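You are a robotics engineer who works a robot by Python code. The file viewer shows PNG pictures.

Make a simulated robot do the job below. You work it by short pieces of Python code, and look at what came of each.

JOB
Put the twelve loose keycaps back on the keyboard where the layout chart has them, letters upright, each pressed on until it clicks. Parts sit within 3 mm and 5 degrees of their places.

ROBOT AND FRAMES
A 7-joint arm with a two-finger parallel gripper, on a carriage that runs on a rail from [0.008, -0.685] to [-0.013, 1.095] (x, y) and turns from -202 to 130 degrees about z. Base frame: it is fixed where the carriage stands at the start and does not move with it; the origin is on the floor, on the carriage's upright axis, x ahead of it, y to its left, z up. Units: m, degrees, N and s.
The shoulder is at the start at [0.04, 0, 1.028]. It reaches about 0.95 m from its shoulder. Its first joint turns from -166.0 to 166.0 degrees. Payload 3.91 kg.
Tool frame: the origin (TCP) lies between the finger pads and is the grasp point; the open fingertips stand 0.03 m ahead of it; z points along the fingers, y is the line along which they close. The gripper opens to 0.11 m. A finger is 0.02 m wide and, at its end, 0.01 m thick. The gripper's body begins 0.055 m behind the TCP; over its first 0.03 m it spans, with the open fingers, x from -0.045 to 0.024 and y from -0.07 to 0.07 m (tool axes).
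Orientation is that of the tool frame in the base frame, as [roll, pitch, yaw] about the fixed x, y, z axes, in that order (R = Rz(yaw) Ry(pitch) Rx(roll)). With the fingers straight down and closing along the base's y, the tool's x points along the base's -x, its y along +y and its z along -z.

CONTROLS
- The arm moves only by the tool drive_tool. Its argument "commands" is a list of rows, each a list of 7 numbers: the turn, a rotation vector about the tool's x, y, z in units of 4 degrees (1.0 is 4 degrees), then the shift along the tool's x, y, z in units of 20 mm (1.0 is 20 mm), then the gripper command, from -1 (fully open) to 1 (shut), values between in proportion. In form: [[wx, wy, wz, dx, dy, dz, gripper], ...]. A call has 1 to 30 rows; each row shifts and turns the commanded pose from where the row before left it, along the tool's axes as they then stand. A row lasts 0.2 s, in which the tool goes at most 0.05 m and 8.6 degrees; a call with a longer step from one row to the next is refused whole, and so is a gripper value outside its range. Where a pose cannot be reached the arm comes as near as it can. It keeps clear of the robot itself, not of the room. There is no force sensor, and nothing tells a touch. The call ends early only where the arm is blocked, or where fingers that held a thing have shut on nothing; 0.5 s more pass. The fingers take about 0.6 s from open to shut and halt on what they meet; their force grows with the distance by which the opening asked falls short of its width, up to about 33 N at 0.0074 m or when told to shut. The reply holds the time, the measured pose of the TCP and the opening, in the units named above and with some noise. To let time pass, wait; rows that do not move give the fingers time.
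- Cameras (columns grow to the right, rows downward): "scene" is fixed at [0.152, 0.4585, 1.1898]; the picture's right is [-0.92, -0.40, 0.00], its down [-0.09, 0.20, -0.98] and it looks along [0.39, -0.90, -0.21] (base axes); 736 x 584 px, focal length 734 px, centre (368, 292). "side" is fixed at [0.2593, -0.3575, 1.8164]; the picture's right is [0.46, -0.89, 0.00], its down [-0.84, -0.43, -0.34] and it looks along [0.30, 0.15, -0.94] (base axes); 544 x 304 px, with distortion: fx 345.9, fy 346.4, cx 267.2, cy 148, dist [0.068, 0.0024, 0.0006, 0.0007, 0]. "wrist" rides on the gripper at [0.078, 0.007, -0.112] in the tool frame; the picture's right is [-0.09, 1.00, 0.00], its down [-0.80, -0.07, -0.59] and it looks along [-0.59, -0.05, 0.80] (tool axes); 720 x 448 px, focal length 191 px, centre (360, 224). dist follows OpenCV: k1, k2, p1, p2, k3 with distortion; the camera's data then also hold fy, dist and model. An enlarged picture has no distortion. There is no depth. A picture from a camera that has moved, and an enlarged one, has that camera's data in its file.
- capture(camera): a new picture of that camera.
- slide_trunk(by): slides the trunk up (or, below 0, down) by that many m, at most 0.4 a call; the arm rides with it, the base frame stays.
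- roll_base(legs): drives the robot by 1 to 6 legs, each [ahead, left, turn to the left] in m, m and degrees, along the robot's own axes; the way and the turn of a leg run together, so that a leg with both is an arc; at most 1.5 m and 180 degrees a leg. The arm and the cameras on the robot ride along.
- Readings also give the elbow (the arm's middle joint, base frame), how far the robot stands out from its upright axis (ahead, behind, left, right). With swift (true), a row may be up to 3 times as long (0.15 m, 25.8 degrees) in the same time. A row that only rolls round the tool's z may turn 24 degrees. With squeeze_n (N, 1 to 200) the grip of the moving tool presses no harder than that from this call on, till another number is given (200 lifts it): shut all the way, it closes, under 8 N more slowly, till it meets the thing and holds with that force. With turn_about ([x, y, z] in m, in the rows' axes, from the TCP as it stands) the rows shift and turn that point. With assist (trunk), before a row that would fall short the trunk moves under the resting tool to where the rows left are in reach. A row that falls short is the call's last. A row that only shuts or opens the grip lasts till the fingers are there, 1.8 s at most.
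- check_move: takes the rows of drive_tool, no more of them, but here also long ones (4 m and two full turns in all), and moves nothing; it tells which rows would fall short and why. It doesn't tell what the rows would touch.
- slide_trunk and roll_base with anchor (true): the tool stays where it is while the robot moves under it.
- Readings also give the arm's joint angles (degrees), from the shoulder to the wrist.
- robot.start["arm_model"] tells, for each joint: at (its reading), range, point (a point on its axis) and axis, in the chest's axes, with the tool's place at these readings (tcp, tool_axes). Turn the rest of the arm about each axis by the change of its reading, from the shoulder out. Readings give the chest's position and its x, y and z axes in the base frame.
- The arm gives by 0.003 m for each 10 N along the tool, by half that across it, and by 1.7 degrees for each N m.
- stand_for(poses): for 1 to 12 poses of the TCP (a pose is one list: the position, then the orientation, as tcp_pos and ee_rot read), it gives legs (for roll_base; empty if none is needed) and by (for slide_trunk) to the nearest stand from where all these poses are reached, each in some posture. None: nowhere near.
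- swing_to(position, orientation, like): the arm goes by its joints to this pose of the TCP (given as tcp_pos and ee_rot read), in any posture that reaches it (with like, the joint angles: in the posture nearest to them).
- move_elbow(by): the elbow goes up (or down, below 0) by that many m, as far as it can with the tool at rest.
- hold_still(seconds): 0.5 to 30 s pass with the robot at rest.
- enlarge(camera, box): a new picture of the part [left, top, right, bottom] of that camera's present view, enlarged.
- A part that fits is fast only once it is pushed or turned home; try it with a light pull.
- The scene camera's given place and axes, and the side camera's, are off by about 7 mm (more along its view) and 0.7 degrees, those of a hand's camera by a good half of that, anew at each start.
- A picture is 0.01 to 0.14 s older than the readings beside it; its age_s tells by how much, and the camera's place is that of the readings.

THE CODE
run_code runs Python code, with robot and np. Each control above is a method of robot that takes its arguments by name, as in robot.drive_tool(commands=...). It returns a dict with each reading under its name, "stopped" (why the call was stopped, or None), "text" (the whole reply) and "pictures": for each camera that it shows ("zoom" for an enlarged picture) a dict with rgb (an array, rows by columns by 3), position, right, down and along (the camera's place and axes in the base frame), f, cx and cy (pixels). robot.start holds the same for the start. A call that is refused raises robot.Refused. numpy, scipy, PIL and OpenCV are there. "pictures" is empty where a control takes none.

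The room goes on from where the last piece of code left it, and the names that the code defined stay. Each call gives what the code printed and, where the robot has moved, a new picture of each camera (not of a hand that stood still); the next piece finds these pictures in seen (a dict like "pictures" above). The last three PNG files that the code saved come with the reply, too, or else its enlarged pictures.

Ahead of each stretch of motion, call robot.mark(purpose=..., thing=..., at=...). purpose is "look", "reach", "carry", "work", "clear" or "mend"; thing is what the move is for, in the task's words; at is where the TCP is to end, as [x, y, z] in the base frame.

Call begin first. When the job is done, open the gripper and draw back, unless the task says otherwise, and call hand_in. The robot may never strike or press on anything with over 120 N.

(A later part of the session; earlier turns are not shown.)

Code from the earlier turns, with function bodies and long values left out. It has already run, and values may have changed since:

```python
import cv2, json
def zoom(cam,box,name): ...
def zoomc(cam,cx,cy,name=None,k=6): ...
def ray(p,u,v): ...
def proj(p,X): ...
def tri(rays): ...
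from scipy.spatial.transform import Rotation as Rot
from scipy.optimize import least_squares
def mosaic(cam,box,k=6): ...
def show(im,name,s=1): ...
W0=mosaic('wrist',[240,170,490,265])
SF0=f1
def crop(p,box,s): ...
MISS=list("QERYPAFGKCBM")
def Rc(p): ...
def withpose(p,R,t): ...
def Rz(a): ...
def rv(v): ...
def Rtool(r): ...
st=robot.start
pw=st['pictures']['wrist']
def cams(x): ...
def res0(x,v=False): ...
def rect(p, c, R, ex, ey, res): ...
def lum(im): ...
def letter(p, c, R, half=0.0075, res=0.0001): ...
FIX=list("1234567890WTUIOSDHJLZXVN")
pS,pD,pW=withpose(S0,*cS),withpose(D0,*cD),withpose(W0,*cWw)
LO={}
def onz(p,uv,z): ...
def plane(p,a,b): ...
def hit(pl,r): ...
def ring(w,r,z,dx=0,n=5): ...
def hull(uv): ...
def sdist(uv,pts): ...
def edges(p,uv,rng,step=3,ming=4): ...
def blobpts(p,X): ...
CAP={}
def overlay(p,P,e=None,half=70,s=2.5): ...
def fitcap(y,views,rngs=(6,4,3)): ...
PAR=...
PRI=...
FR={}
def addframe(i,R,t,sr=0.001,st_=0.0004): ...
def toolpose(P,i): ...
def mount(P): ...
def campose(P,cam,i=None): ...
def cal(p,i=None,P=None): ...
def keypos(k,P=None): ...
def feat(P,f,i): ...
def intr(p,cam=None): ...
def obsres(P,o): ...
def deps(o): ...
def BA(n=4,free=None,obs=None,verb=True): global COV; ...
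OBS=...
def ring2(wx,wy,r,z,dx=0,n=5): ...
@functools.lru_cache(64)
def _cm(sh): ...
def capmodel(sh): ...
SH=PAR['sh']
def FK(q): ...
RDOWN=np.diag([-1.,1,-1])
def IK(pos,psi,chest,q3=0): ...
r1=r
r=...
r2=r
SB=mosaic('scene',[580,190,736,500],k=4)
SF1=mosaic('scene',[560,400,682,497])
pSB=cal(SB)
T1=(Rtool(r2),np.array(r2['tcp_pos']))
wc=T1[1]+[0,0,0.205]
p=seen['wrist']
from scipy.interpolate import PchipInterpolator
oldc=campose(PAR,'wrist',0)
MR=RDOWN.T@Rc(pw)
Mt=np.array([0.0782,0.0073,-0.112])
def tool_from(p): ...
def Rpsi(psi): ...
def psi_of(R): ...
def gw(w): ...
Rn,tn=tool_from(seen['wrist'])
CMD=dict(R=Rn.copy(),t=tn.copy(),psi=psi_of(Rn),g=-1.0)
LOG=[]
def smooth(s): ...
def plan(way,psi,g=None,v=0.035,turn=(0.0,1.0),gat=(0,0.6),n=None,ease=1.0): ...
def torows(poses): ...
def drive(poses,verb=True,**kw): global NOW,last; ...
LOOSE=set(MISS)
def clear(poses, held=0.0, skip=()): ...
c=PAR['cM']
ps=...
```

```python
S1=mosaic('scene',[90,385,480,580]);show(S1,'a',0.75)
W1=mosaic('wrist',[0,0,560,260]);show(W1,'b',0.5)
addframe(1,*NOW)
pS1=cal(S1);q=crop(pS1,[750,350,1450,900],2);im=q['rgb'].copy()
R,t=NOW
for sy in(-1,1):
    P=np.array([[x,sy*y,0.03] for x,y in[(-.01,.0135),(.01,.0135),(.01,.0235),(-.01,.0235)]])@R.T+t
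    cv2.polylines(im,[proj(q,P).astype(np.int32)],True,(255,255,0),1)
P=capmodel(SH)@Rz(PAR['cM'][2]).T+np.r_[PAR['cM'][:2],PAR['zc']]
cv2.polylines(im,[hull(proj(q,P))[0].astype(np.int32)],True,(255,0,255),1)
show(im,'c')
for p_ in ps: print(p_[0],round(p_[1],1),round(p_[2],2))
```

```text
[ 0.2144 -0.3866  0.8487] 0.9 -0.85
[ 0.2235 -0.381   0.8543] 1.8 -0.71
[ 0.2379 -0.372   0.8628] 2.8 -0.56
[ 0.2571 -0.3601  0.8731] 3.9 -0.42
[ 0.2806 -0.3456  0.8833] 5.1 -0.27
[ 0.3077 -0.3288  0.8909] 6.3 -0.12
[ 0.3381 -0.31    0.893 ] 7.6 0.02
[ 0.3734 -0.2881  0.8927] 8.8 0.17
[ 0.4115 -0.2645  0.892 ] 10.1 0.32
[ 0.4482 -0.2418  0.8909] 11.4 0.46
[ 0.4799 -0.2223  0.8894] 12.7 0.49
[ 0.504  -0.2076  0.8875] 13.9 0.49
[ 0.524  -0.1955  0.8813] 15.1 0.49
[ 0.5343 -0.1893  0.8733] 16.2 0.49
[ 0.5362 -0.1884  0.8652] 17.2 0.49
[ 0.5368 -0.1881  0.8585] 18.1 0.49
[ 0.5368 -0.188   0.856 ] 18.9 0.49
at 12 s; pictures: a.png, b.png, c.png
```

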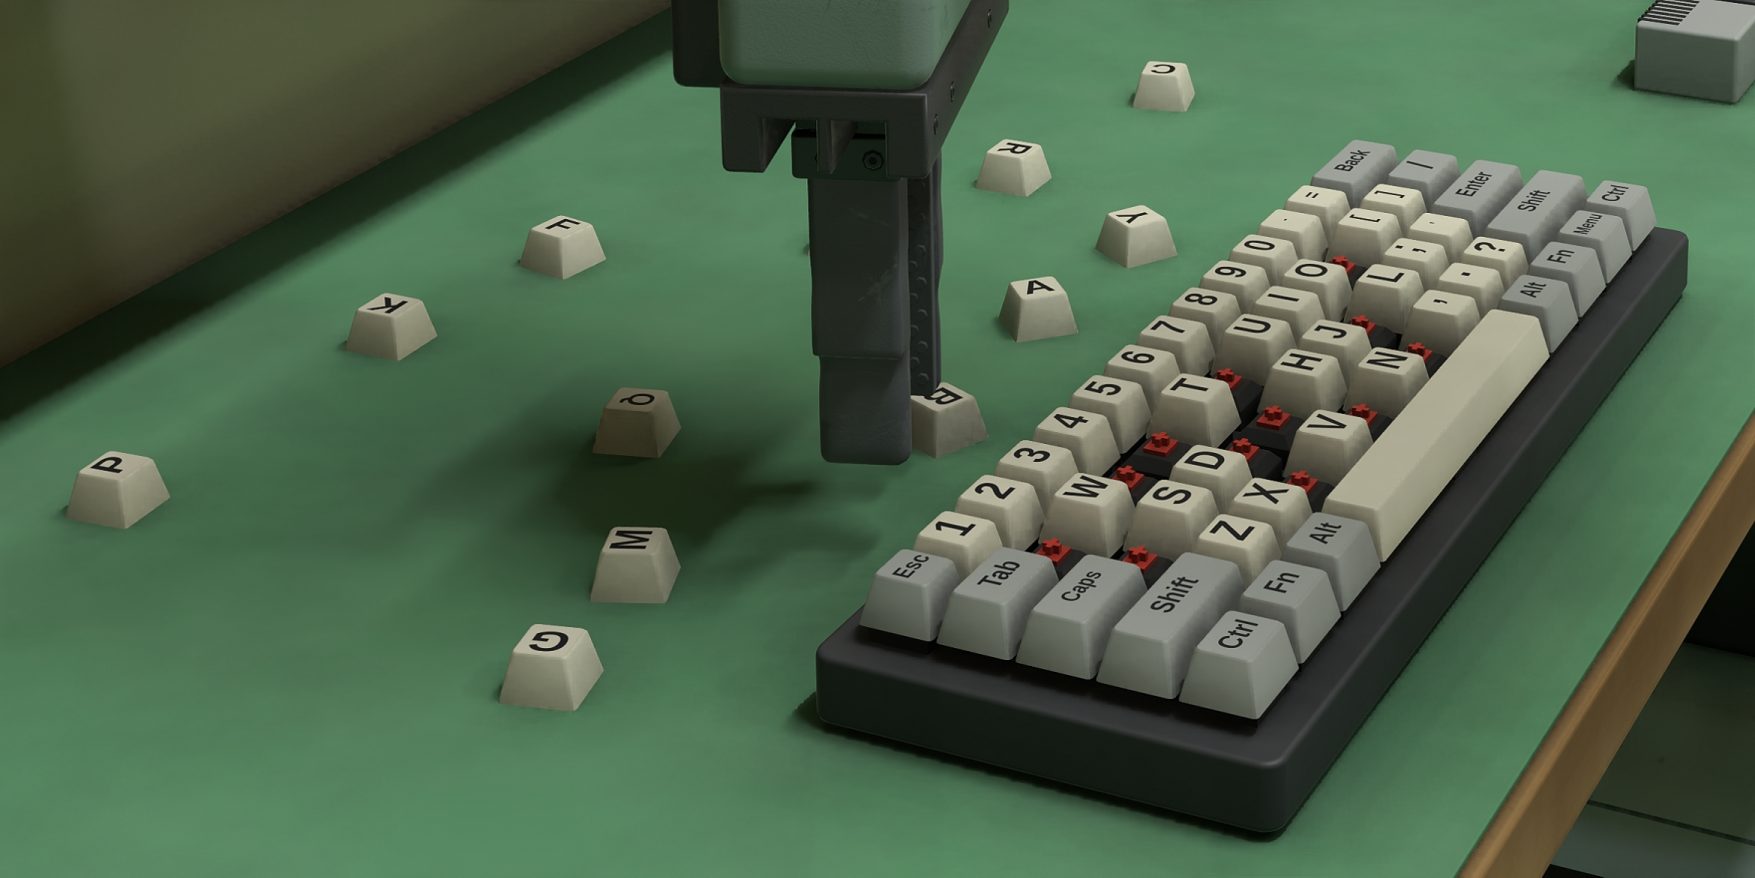

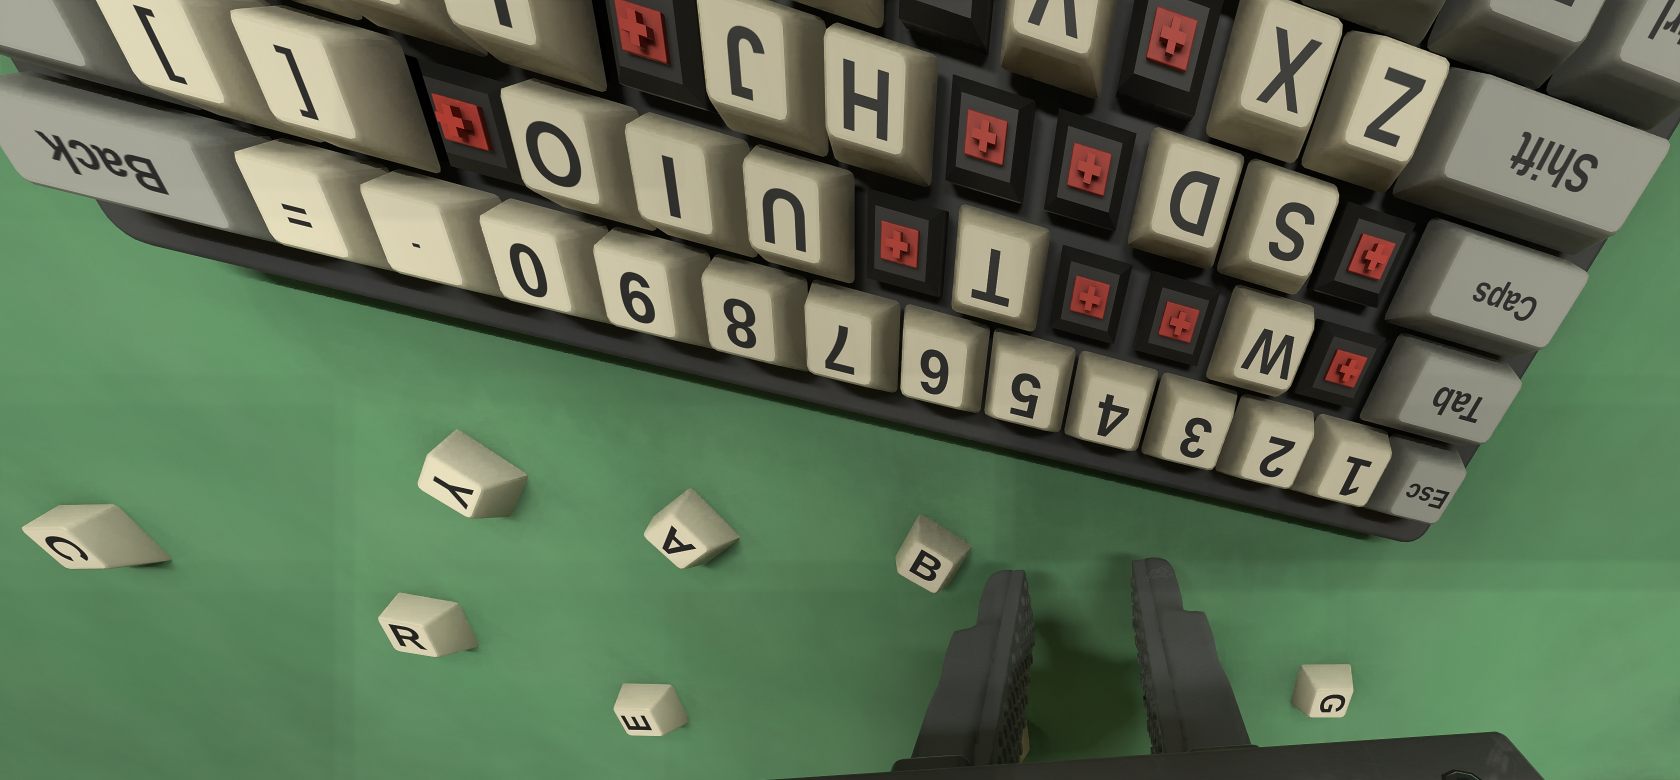

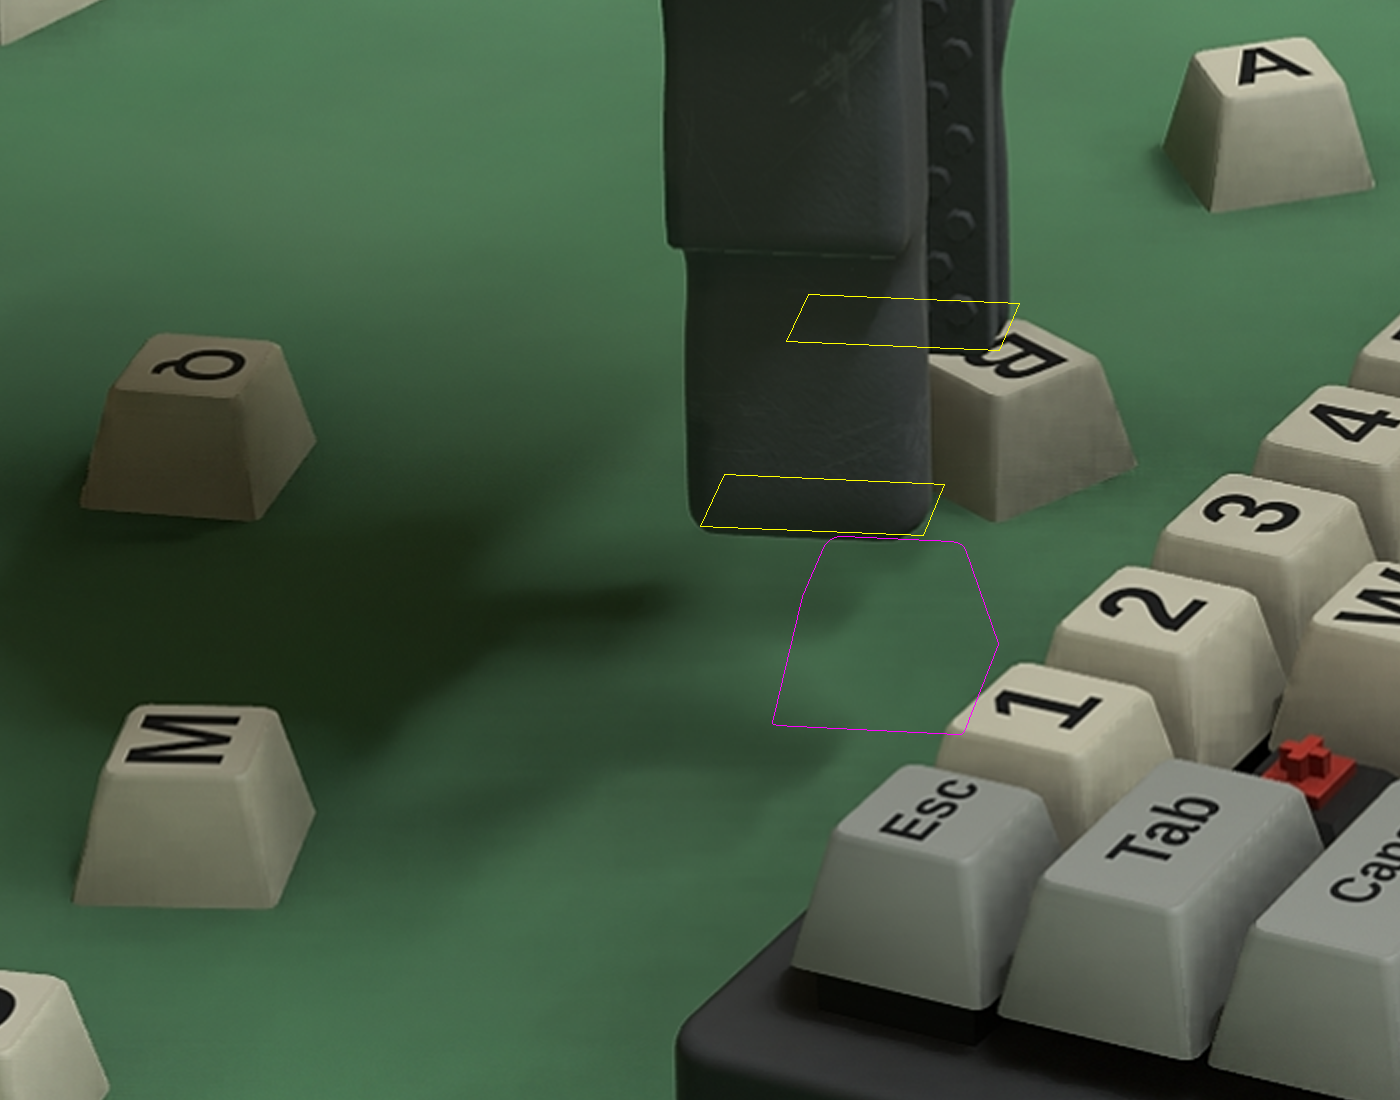

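```python
# keep the old sightings of M under another name
PAR['cm']=PAR['cM'].copy();PAR['lm']=PAR['lM'].copy()
OBS[:]=[(o[0],o[1],(o[2][0],'m'),o[3],o[4]) if o[2][0] in('l','sil') and o[2][1]=='M' else o for o in OBS]
X=onz(pS1,(633/0.75,539/0.75),PAR['zc'][0])
def fitflat(y,views,rngs=(8,5,3)):
    M=capmodel(PAR['sh']);Pm=lambda y:M@Rz(y[2]).T+np.r_[y[:2],PAR['zc']]
    for r in rngs:
        obs=[(p,edges(p,proj(p,Pm(y)),r)) for p in views]
        s=least_squares(lambda y:np.concatenate([sdist(proj(p,Pm(y)),e) for p,e in obs]),y,x_scale=[.001,.001,.1],loss='cauchy',f_scale=0.7 if r<4 else 3);y=s.x
    return y,obs,s.fun
y,ob,fu=fitflat(np.r_[X[:2],np.radians(19)],[pS1]);print('M',y[:2],np.degrees(y[2]),np.median(abs(fu)))
PAR['cM']=y.copy();OBS.append((intr(S1),1,('sil','M'),ob[0][1],1.5))
def cappos(k): return np.r_[PAR['c'+k][:2],PAR['zc']]
AREA={k:LO['S'][k][2] for k in FIX}
for k in MISS: AREA[k]=letter(pS,CAP[k][:3],Rz(CAP[k][3]))[2]
def inview(p,X,m=0.008):
    if (X-p['position'])@p['along']<0.03: return False
    uv=proj(p,X+np.array([[m,m,0],[m,-m,0],[-m,m,0],[-m,-m,0]]));h,w=p['rgb'].shape[:2]
    return (uv>0).all() and (uv[:,0]<w).all() and (uv[:,1]<h).all()
def sight(p,i,loose=True,sg=0.3):
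    q=cal(p,i);out=[];dev={}
    for k in FIX+(sorted(LOOSE) if loose else []):
        fx=k in FIX
        X,R=(keypos(k),Rz(PAR['kb'][3])) if fx else (cappos(k),Rz(PAR['c'+k][2]))
        if not inview(q,X):continue
        o=letter(q,X,R)
        if o and abs(o[2]/AREA[k]-1)<0.12:
            t='L' if fx else 'l';out.append((intr(p),i,(t,k),o[0],sg));dev[k]=(R[:2,:2]@(o[1][:2]-PAR[t+k])*1000).round(2).tolist()
    return out,dev
o1,d1=sight(S1,1);print(d1)
o2,d2=sight(W1,1);print(d2)
```

```text
M [ 0.5761 -0.135 ] 21.49152995882695 0.23968962481626477
{'1': [-0.0, 0.01], '2': [0.0, 0.01], '3': [-0.0, 0.01], '4': [-0.01, 0.02], '5': [0.0, -0.01], '6': [0.02, -0.02], '7': [0.01, 0.0], '8': [0.01, -0.0], '9': [0.02, -0.03], '0': [0.01, -0.01], 'W': [0.01, -0.02], 'T': [0.01, -0.01], 'U': [0.01, -0.03], 'I': [0.01, -0.01], 'O': [0.01, 0.01], 'S': [-0.0, 0.01], 'D': [-0.01, 0.0], 'H': [-0.0, 0.02], 'J': [-0.01, 0.03], 'L': [-0.01, -0.01], 'Z': [-0.0, 0.01], 'X': [0.0, 0.0], 'V': [0.0, 0.03], 'N': [-0.0, 0.01], 'A': [-0.01, 0.02], 'C': [0.03, -0.04], 'F': [-0.0, 0.01], 'G': [-0.0, -0.01], 'K': [-0.01, -0.01], 'M': [0.02, -0.11], 'P': [-0.0, -0.01], 'Q': [0.05, 0.01], 'R': [0.02, -0.02], 'Y': [-0.01, 0.01]}
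{'1': [0.05, -2.16], '2': [0.15, -2.12], '3': [0.17, -2.03], '4': [0.19, -1.94], '5': [0.26, -1.86], '6': [0.31, -1.81], '7': [0.34, -1.67], '8': [0.41, -1.58], '9': [0.47, -1.5], '0': [0.51, -1.35], 'W': [0.24, -2.13], 'T': [0.37, -1.86], 'U': [0.52, -1.65], 'I': [0.5, -1.57], 'O': [0.57, -1.42], 'S': [0.33, -2.17], 'D': [0.37, -2.11], 'H': [0.52, -1.77], 'Z': [0.41, -2.26], 'A': [0.24, -1.3], 'B': [0.19, -1.62], 'C': [0.47, -0.22], 'E': [0.07, -1.04], 'G': [-0.12, -1.88], 'R': [0.28, -0.71], 'Y': [0.47, -0.97]}
at 12 s; pictures: none, as the robot has not moved
```

```python
for p in (W1,seen['wrist'],robot.capture(camera='wrist')['pictures']['wrist']):
    R,t=tool_from(p);print(t,Rot.from_matrix(R).as_euler('xyz',degrees=True),p['age_s'])
print(NOW[1],last['tcp_pos'],last['ee_rot'])
def fkread(rr):
    R,t,_,_=FK(rr['joint angles']);Rch=np.array(rr['chest axes']).T;return Rch@R,Rch@t+rr['chest position']
R,t=fkread(last);print(t,Rot.from_matrix(R).as_euler('xyz',degrees=True))
cw=crop(W1,[1800,1050,2500,1560],2);show(cw,'a')
cs_=crop(S1,[1060,380,1300,640],5);show((np.clip(cs_['rgb']/255*1.8,0,1)**0.8*255).astype(np.uint8),'b')
c0=crop(W0,[200,110,400,310],4);c1=crop(W0,[1080,40,1280,240],4);show(np.hstack([c0['rgb'],c1['rgb']]),'c')
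```

```text
[ 0.5381 -0.1871  0.8549] [-179.9666   -0.1479 -160.9097] 0.041
[ 0.5381 -0.1871  0.8549] [-179.9614   -0.1448 -160.9069] 0.041
[ 0.5381 -0.1871  0.8549] [-179.9666   -0.1479 -160.9097] 0.041
[ 0.5381 -0.1871  0.8549] [0.5365, -0.187, 0.8561] [-180.0, -0.2, -161.0]
[ 0.5372 -0.1875  0.8567] [ 179.982    -0.1688 -161.0285]
at 12 s; pictures: a.png, b.png, c.png
```

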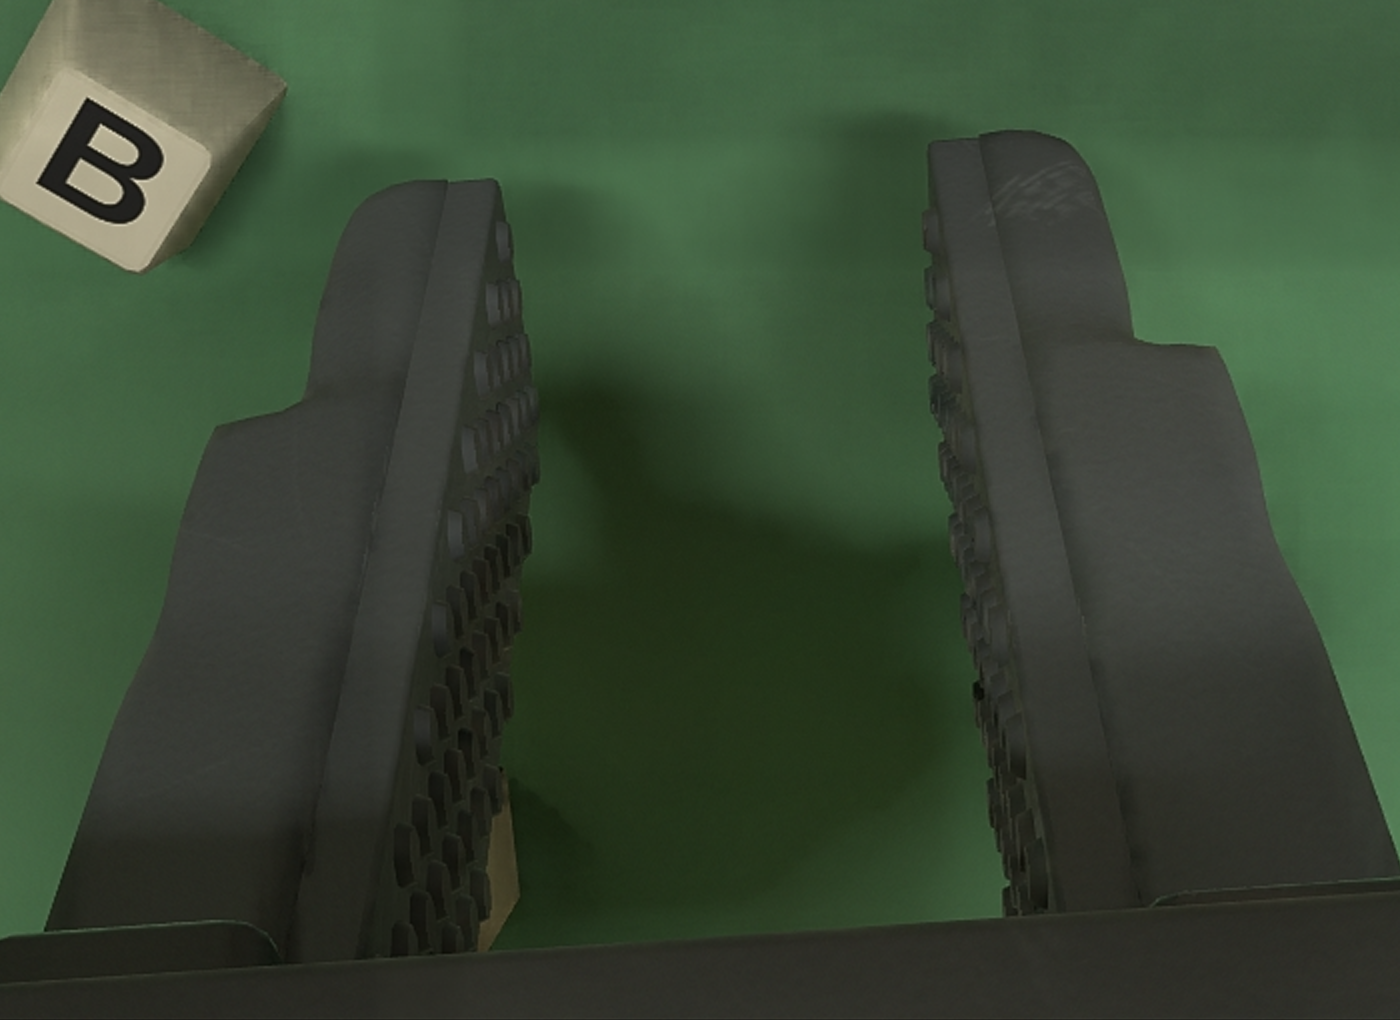

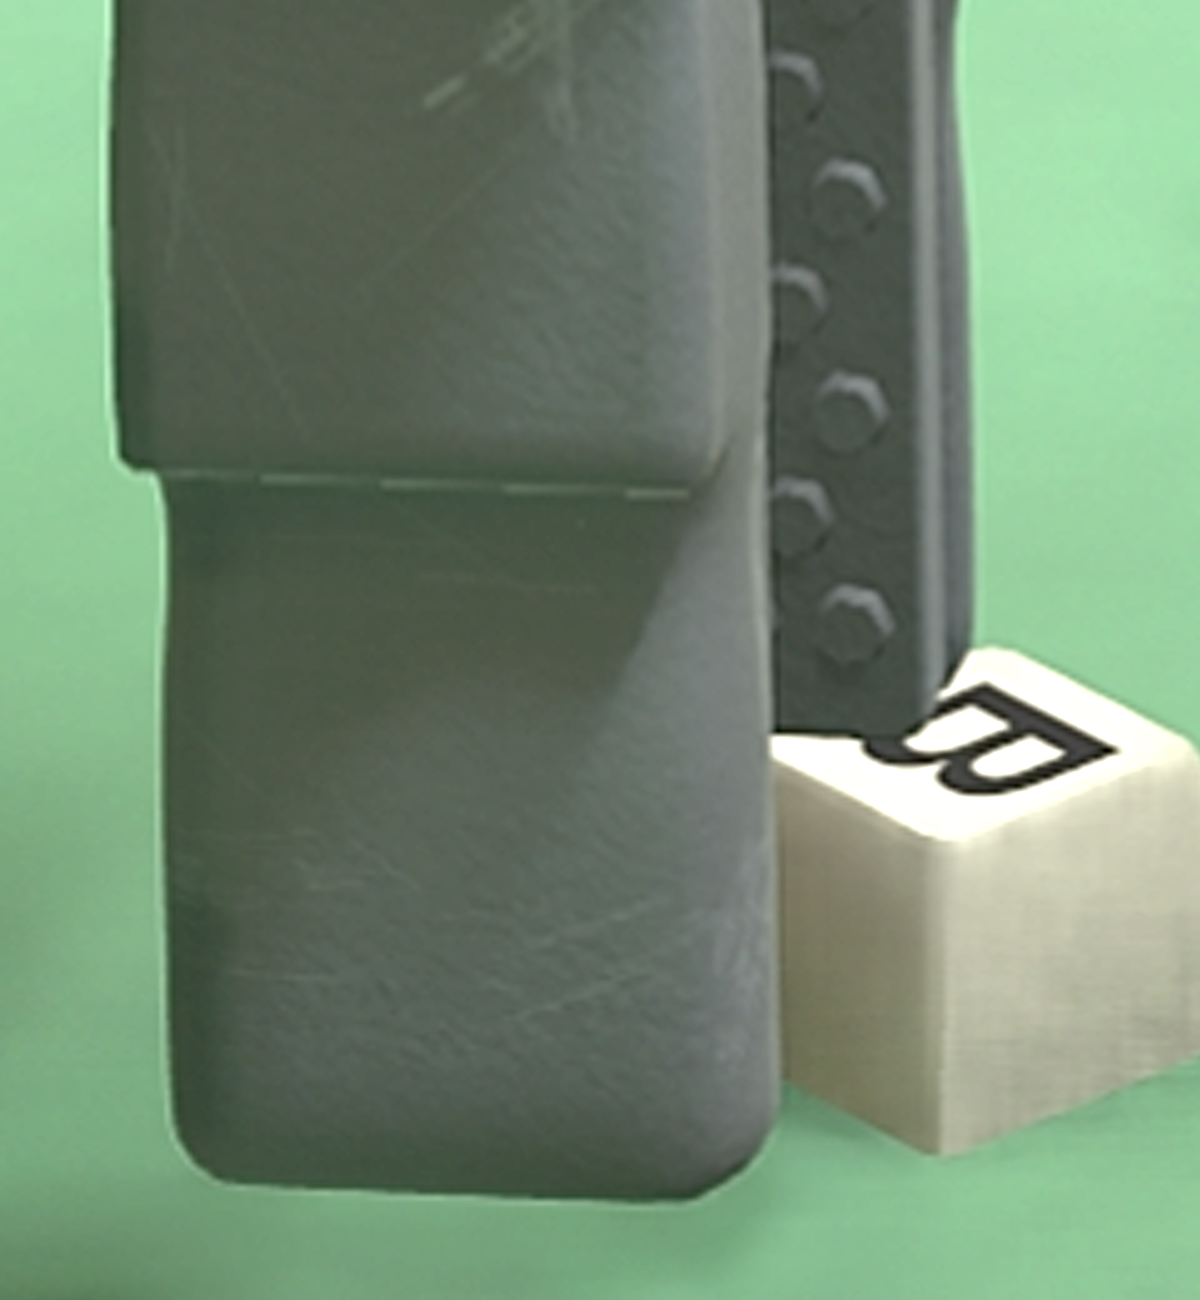

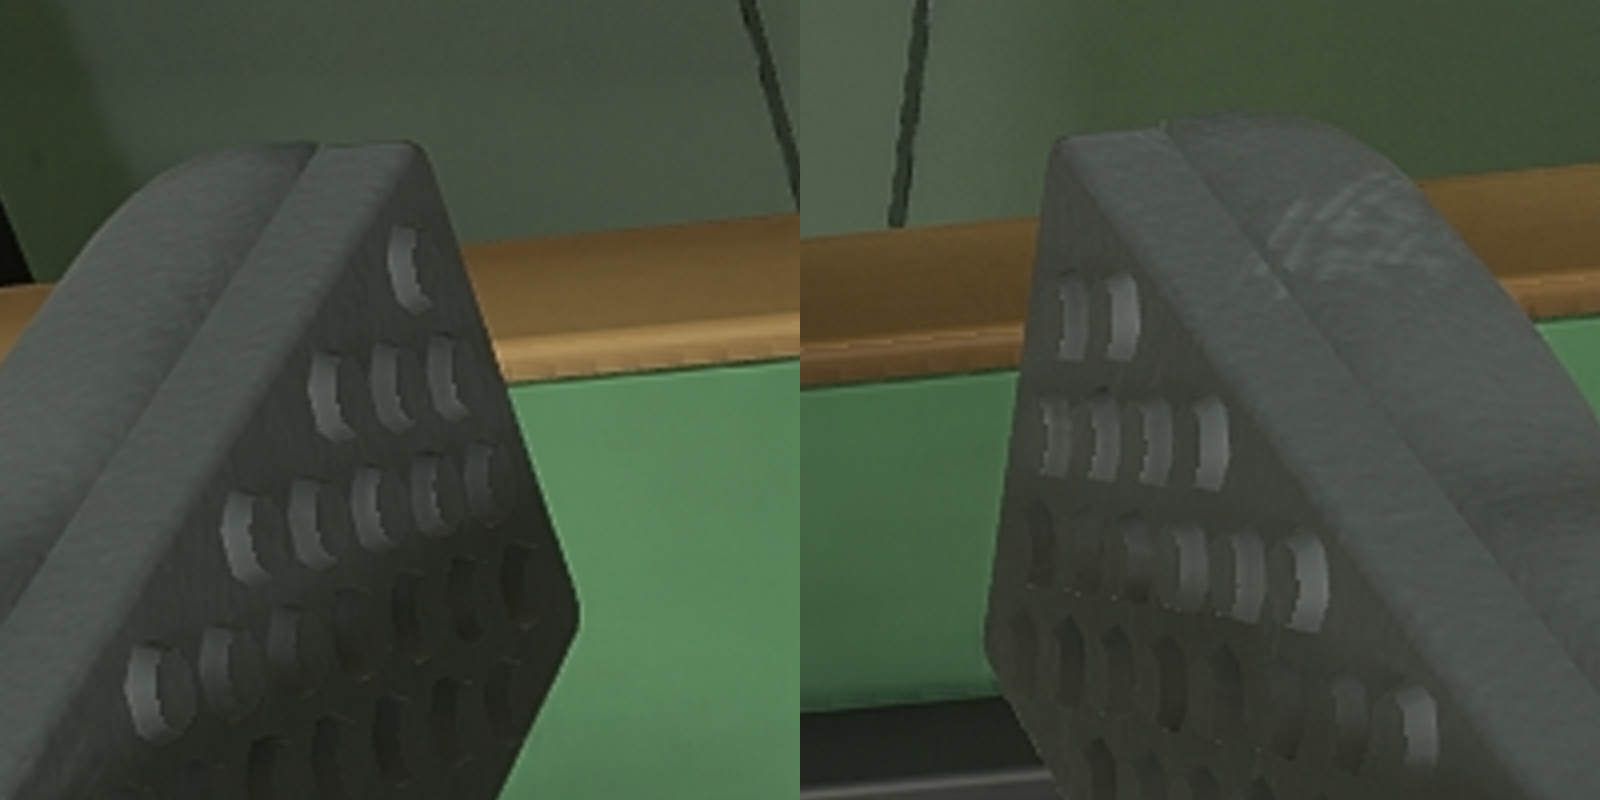

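```python
# mount as first derived (the start pose really was tilted 0.1 deg)
MR=Rot.from_euler('xyz',[-179.93,-0.1,-180.0],degrees=True).as_matrix().T@Rc(pw)
def bestpose(rr,pic):
    R,t=tool_from(pic);return R,(2*t+2*np.array(rr['tcp_pos'])+fkread(rr)[1])/5
addframe(0,*bestpose(st,pw),sr=0.001,st_=0.0006)
addframe(1,*bestpose(last,W1),sr=0.001,st_=0.0005)
addframe(-1,Rtool(r2),[0.2113,-0.3882,0.8472],sr=0.001,st_=0.0006)
PAR['pad']=np.array([0.0097,0.0005]);PRI['pad']=(PAR['pad'].copy(),np.array([0.0004,0.0004]))
PAR['bump']=np.array([0.007,0.0,0.026])
def padf(sx,sy,w):
    def f(P,q,i,uv):
        R,t=toolpose(P,i);return proj(q,R@np.array([sx*P['pad'][0],sy*(w/2+P['pad'][1]),0.0298])+t)-uv
    return ('fn',f,('pad',))
def bumpf(w):
    def f(P,q,i,uv):
        R,t=toolpose(P,i);return proj(q,R@(P['bump']-[0,w/2,0])+t)-uv
    return ('fn',f,('bump',))
OBS[:]=[o for o in OBS if o[2][0]!='t']
A=np.array
OBS+=[(intr(W0),0,padf(1,-1,.1101),A([304.25,145.25]),1.),(intr(W0),0,padf(-1,-1,.1101),A([345.25,265]),1.),(intr(W0),0,padf(1,1,.1101),A([1144.25,74.25]),1.),(intr(W0),0,padf(-1,1,.1101),A([1126,202.5]),1.),
 (intr(W1),1,padf(1,-1,.0271),A([2048.5,1139.5]),1.),(intr(W1),1,padf(1,1,.0271),A([2265,1120.5]),1.),(intr(S1),1,padf(1,-1,.0271),A([1265,527.]),1.),
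 (intr(SF0,'scene'),0,padf(1,-1,.1101),A([903,928])/2,1.),(intr(SF1),-1,padf(1,-1,.1101),A([858,600])/2,1.),
 (intr(SF0,'scene'),0,bumpf(.1101),A([877,882])/2,1.),(intr(SF1),-1,bumpf(.1101),A([834,558])/2,1.),(intr(S1),1,bumpf(.0271),A([1230,506.6]),1.),(intr(W0),0,bumpf(.1101),A([307,177]),1.5)]
OBS+=o2+[o for o in o1 if o[2][1]=='M']
PRI['lM']=(PAR['lm'].copy(),np.array([5e-5,5e-5]))
BA(6);SH=PAR['sh']
for a in('f0','f-1','f1','pad','bump'):print(a,PAR[a]*1000)
print([obsres(PAR,o).round(1).tolist() for o in OBS if o[2][0]=='fn'])
q=cal(W1,1);ims=[]
for k in "GFREYC":
    im=rect(q,keypos(k)-[0,0,PAR['stem'][0]],Rz(PAR['kb'][3]),(-.005,.005),(-.005,.005),0.00004)[0][:250,:250].copy()
    im[125,:]=(0,255,255);im[:,125]=(0,255,255);ims.append(im)
ims2=[]
for k in "THD56U":
    im=rect(q,keypos(k),Rz(PAR['kb'][3]),(-.01,.01),(-.01,.01),0.00008)[0][:250,:250].copy()
    cv2.rectangle(im,(125-80,125-80),(124+80,124+80),(0,0,255),1);ims2.append(im)
show(np.vstack([np.hstack(ims),np.hstack(ims2)]),'a')
```

```text
{('side', 's'): (24, 0.51), ('scene', 's'): (24, 0.65), ('wrist', 's'): (16, 1.23), ('scene', 'L'): (48, 0.06), ('side', 'L'): (48, 0.06), ('wrist', 'L'): (70, 0.06), ('scene', 'sil'): (1361, 0.45), ('scene', 'l'): (26, 0.07), ('side', 'sil'): (755, 0.52), ('side', 'l'): (24, 0.07), ('wrist', 'fn'): (14, 0.28), ('scene', 'fn'): (12, 5.93), ('wrist', 'l'): (14, 0.07)}
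scene [-11.71  -1.04  10.65   0.45  -4.28  -2.43] +- [0.19 0.28 1.16 1.   0.75 0.47]
side [-3.55  5.   -0.33  4.3  -3.81 -3.25] +- [1.1  1.09 1.17 1.09 1.19 0.94]
wrist [-1.71  4.72  2.05 -1.59 -1.03  2.48] +- [0.81 0.82 1.04 0.17 0.17 0.2 ]
kb [ 450.74 -225.89  832.75   10.7 ] +- [0.38 0.4  0.37 1.78]
zc [810.22] +- [0.38]
stem [4.53] +- [0.1]
sh [ 8.87  6.58 11.17  0.67  1.59  0.02  0.01] +- [0.03 0.05 0.03 0.15 0.15 0.04 0.05]
pitch [19.04] +- [0.01]
f0 [-0.285  -0.0851  0.4911 -0.4263 -0.4237  0.7521]
f-1 [ 0.0354 -0.0112  0.0106  0.0888  0.0788 -0.1755]
f1 [ 0.2344  0.3783 -0.8074  0.223   0.2957 -0.3611]
pad [9.7218 0.9033]
bump [ 7.191  -0.0534 25.4325]
[[0.3, -0.0], [0.2, -0.2], [-0.4, -0.7], [0.2, 0.1], [-0.2, -0.2], [0.0, 0.3], [-20.5, -0.4], [-0.3, -0.1], [-0.0, -0.3], [0.2, 0.3], [0.1, 0.2], [-0.4, -0.4], [0.1, -0.1]]
at 12 s; pictures: a.png
```

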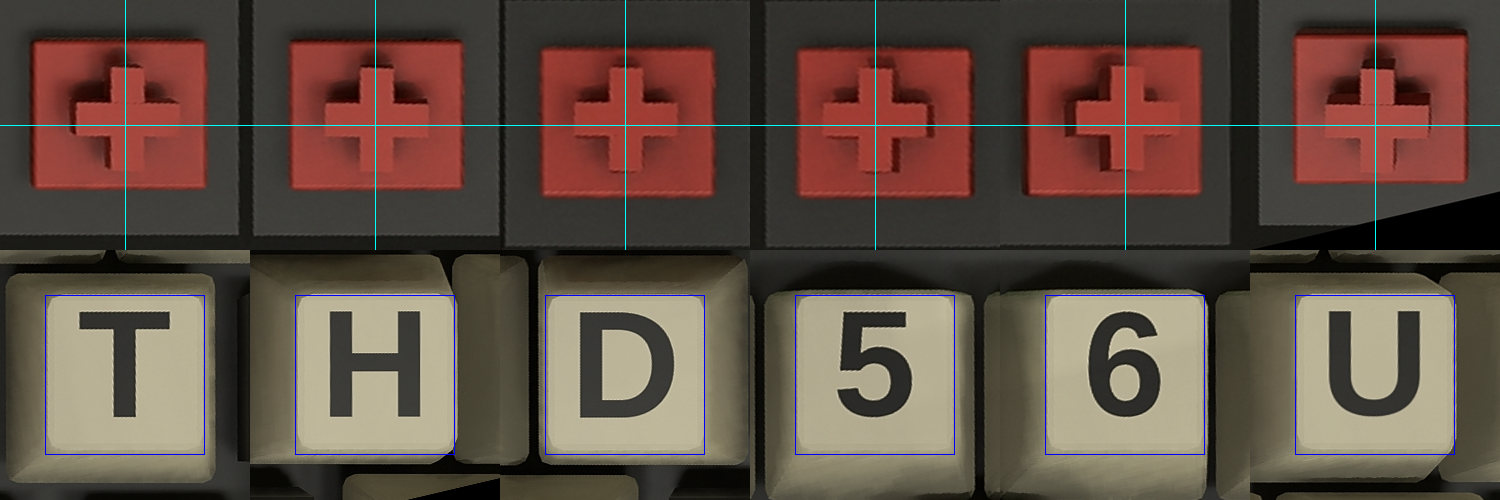

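```python
for j,o in enumerate(OBS):
    if o[2][0]=='fn' and abs(o[3][0]-1265)<0.1: OBS[j]=(o[0],o[1],o[2],A([1245,527.]),1.)
for k in "GFREYC": OBS.append((intr(W1),1,('s',k),proj(q,keypos(k)-[0,0,PAR['stem'][0]]+Rz(PAR['kb'][3])@[0.00027,-0.00005,0]),0.3))
for k in "0OHI8NXS": PRI.pop('L'+k)
BA(5);SH=PAR['sh']
Rv,tv=toolpose(PAR,1);OFF=tv-CMD['t'];DPSI=psi_of(Rv)-CMD['psi'];print(OFF*1000,DPSI,PAR['cM'],PAR['LH'])
NF=[1]
def locate(box=(60,0,660,250),scene=True,verb=True):
    global WM,SM,TRUE,OFF,DPSI
    NF[0]+=1;i=NF[0]
    WM=mosaic('wrist',list(box));addframe(i,*bestpose(last,WM),sr=0.001,st_=0.0005)
    for it in range(2):
        ob,dev=sight(WM,i);BA(4,free=['f%d'%i],obs=ob,verb=False)
    bad={o[2][1]:dev[o[2][1]] for o in ob if np.abs(obsres(PAR,o)).max()>3}
    FOBS[i]=[o for o in ob if o[2][1] not in bad]
    TRUE=toolpose(PAR,i);OFF=TRUE[1]+TRUE[0][:,2]*0.03+[0,0,0.03]-CMD['t'];DPSI=(psi_of(TRUE[0])-CMD['psi']+180)%360-180
    if verb: print('frame',i,'n',len(ob),'bad',bad,'sd',(COV['f%d'%i][3:]*1000).round(2),'true-cmd',(OFF*1000).round(2),'dpsi %.2f'%DPSI,'tilt',np.degrees(TRUE[0][:2,2]).round(2),'true-read',(PAR['f%d'%i]*1000).round(2))
    return i
FOBS={}
def scene_at(X,w=122,h=97):
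    u,v=proj(cal(dict(st['pictures']['scene'],cam='scene')),X);u=int(np.clip(u-w/2,0,736-w));v=int(np.clip(v-h/2,0,584-h))
    return cal(mosaic('scene',[u,v,u+w,v+h]))
def closeups(name='a'):
    global SC
    tip=CMD['t']+OFF-[0,0,0.03];SC=scene_at(tip);u,v=proj(SC,tip)
    a=crop(SC,[int(u)-150,int(v)-140,int(u)+150,int(v)+140],2.5)['rgb']
    u,v=proj(cal(WM,NF[0]),tip);b=crop(WM,[int(u)-160,int(v)-160,int(u)+160,int(v)+120],2.5)['rgb']
    show(np.hstack([a,b]),name)
DEPTH=0.004
tg=cappos('M')+[0,0,0.03-DEPTH]
ps=plan([tg-OFF+[-0.002,-0.003,0.012],tg-OFF],np.degrees(PAR['cM'][2])-DPSI,v=0.02)
print(len(ps),clear(ps,skip='M'))
robot.mark(purpose='reach',thing='keycap M',at=tg.tolist())
drive(ps);locate();closeups();print('err',(CMD['t']+OFF-tg)*1000)
```

```text
{('side', 's'): (24, 0.35), ('scene', 's'): (24, 0.93), ('wrist', 's'): (28, 1.04), ('scene', 'L'): (48, 0.06), ('side', 'L'): (48, 0.06), ('wrist', 'L'): (70, 0.05), ('scene', 'sil'): (1361, 0.45), ('scene', 'l'): (26, 0.07), ('side', 'sil'): (755, 0.52), ('side', 'l'): (24, 0.06), ('wrist', 'fn'): (14, 0.27), ('scene', 'fn'): (12, 0.29), ('wrist', 'l'): (14, 0.07)}
scene [-11.7   -0.97  10.46   0.82  -4.96  -2.67] +- [0.19 0.28 1.16 0.99 0.73 0.46]
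side [-3.29  5.14 -0.43  4.54 -3.92 -4.21] +- [1.1  1.07 1.18 1.07 1.19 0.95]
wrist [-1.78  4.74  2.11 -1.67 -1.04  2.61] +- [0.81 0.82 1.04 0.16 0.17 0.19]
kb [ 450.89 -225.98  832.85   10.4 ] +- [0.37 0.4  0.37 1.22]
zc [810.35] +- [0.37]
stem [4.68] +- [0.08]
sh [ 8.86  6.58 11.16  0.67  1.59  0.02  0.01] +- [0.03 0.05 0.03 0.15 0.15 0.04 0.05]
pitch [19.05] +- [0.01]
[ 0.4439  1.0639 -0.5865] 0.14285922211897173 [ 0.5745 -0.136   0.3775] [0.0007 0.0001]
7 [  14. 1000. 1000.]
t 13.6 cmd [ 0.5741 -0.1371  0.8369] 21.49 | pic-cmd mm [-1.14  1.13 -0.3 ] deg [-0.11  0.1   0.02] | read-cmd [-0.2 -0.   1.1] w 0.0271 q [25.1, 27.4, 44.0, 83.9, -19.2, 76.4, -1.1] chest z 0.7685
frame 2 n 9 bad {'1': [-0.05, -0.01]} sd [0.01 0.01 0.03] true-cmd [-0.17  1.34  0.18] dpsi -0.02 tilt [-0.08 -0.14] true-read [-0.44 -0.22 -0.62  0.45  0.81 -0.43]
err [-0.6156  0.275   0.7656]
at 14 s; pictures: scene, wrist, side, a.png
```

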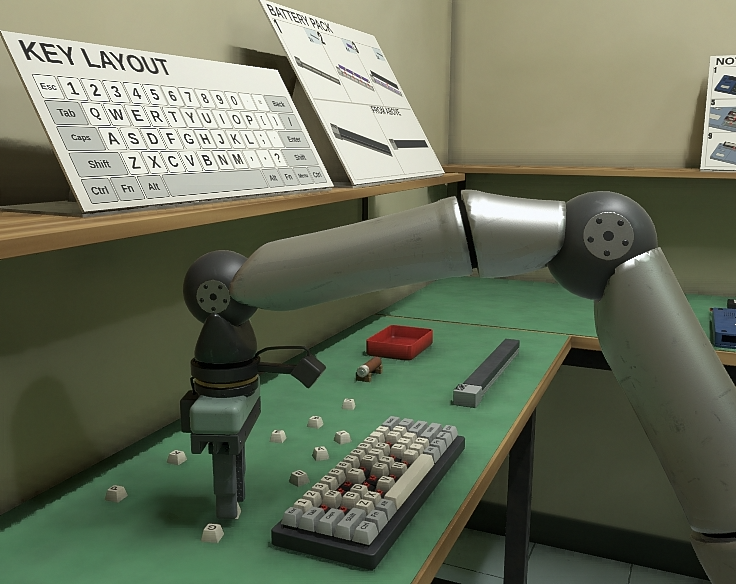

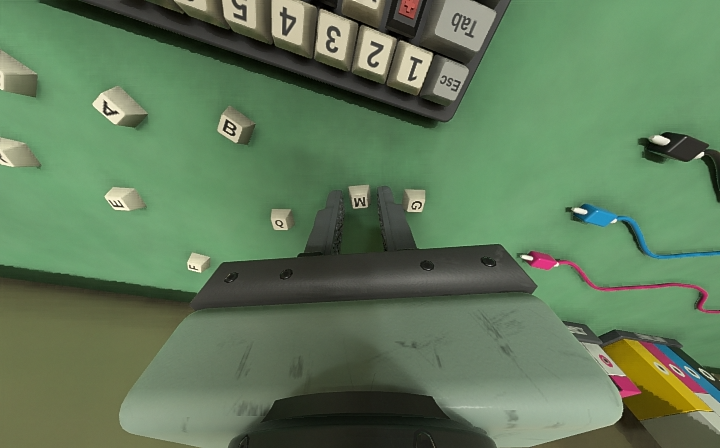

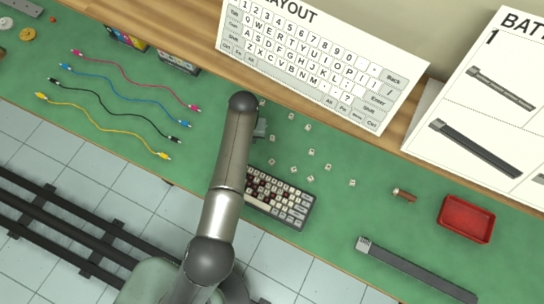

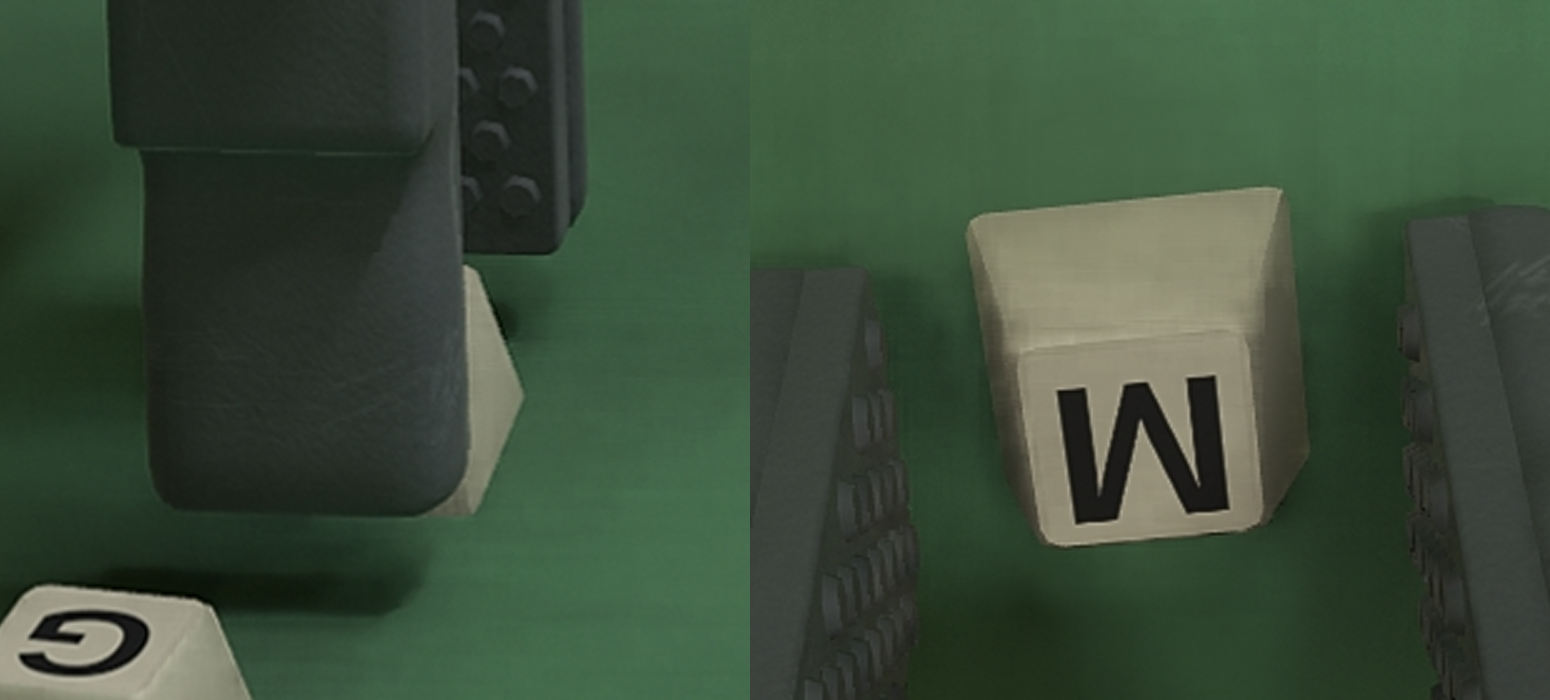

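```python
X=tg-OFF;psi=np.degrees(PAR['cM'][2])-DPSI
drive([(X,psi,gw(0.02)),(X,psi,1.0)],squeeze_n=10);locate();closeups();print('err',(CMD['t']+OFF-tg)*1000)
```

```text
t 15.1 cmd [ 0.5747 -0.1374  0.8362] 21.65 | pic-cmd mm [0.21 0.07 0.95] deg [-0.07  0.04  0.23] | read-cmd [0.3 1.3 2.5] w 0.0133 q [25.1, 27.5, 44.0, 83.7, -19.2, 76.5, -1.5] chest z 0.7686
frame 3 n 9 bad {'1': [-0.07, -0.02]} sd [0.01 0.01 0.03] true-cmd [0.08 1.24 1.51] dpsi 0.19 tilt [-0.01 -0.14] true-read [-1.11 -0.51 -0.68 -0.05  0.63 -0.45]
err [ 0.2494 -0.1005  1.3334]
at 15 s; pictures: scene, wrist, side, a.png
```

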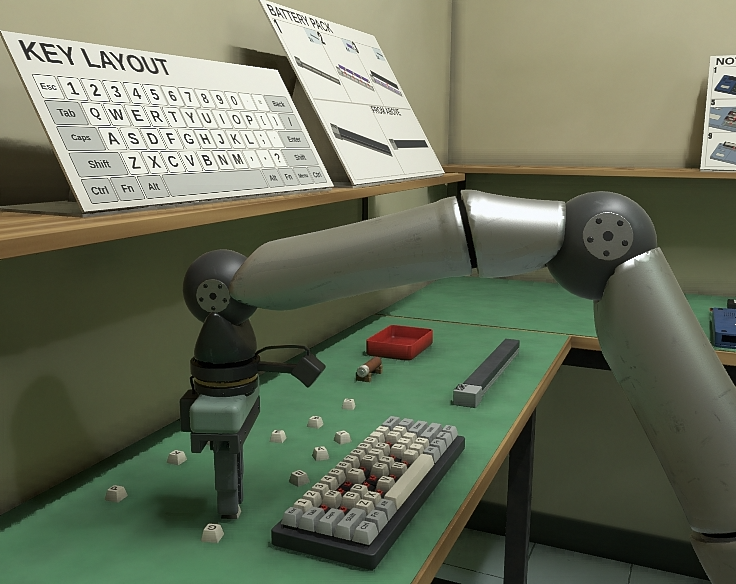

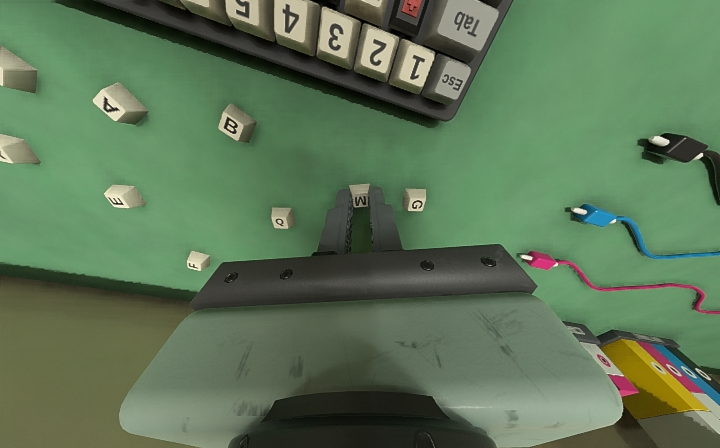

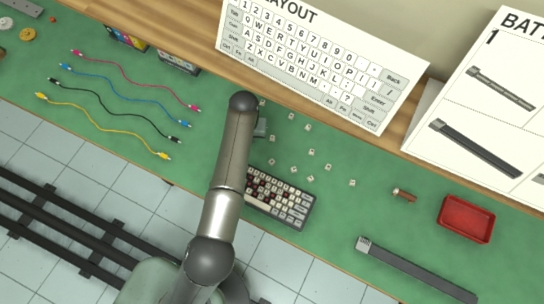

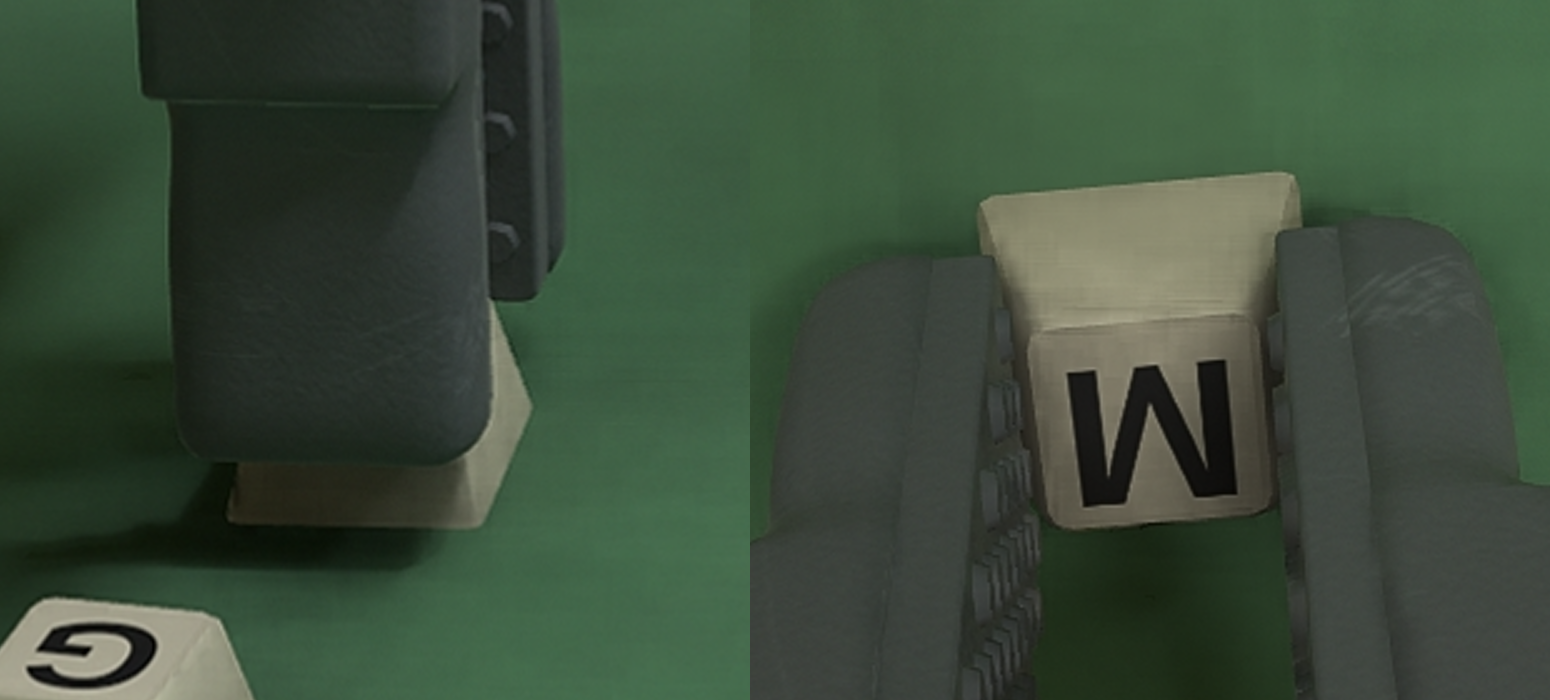

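```python
robot.mark(purpose='carry',thing='keycap M',at=(keypos('M')+[0,0,0.031]).tolist())
WMg=WM;ig=NF[0]
LOOSE.discard('M')
drive(plan([CMD['t']+[0,0,0.005]],CMD['psi'],n=2));locate();closeups();print('err',(CMD['t']+OFF-tg)*1000)
def intool(p): return withpose(p,*mount(PAR))
for p in (WMg,WM):
    o=letter(intool(p),A([0,0,0.0273]),RDOWN);print(o)
```

```text
t 16.1 cmd [ 0.5747 -0.1374  0.8412] 21.65 | pic-cmd mm [-0.7   0.83 -0.54] deg [ 0.04 -0.01  0.25] | read-cmd [0.3 0.6 0. ] w 0.0001 q [25.0, 27.3, 44.0, 83.2, -19.1, 76.9, -1.7] chest z 0.7685
clock: 16.1
tcp_pos: [0.575, -0.1368, 0.8412]
ee_rot: [-179.9, 0.1, -158.3]
gripper_width: 0.0001
joint angles: [25.0, 27.3, 44.0, 83.2, -19.1, 76.9, -1.7]
elbow: [0.236, -0.2487, 1.0916]
joints allow a turn about the tool's z of: [190.0, -200.0]
trunk travel left (down, up): [-0.213, 0.377]
robot x, y, heading: [0.0016, -0.1856, 0.2]
stands out: [0.622, 0.209, 1.495, 0.708]
chest position: [0.0019, -0.1885, 0.7685]
chest axes: [[1.0, 0.0015, 0.0], [-0.0015, 1.0, 0.0], [0.0, 0.0, 1.0]]
stopped in row 2: the held thing left the tool; the commanded pose is now the measured one
Traceback (most recent call last):
  File "code23", line 5, in <module>
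    drive(plan([CMD['t']+[0,0,0.005]],CMD['psi'],n=2));locate();closeups();print('err',(CMD['t']+OFF-tg)*1000)
    ~~~~~^^^^^^^^^^^^^^^^^^^^^^^^^^^^^^^^^^^^^^^^^^^^^
  File "code16", line 40, in drive
    if last['stopped']: print(last['text']);raise RuntimeError('stopped: %s'%last['stopped'])
                                            ^^^^^^^^^^^^^^^^^^^^^^^^^^^^^^^^^^^^^^^^^^^^^^^^^
RuntimeError: stopped: stopped in row 2: the held thing left the tool; the commanded pose is now the measured one
at 16 s; pictures: scene, wrist, side
```

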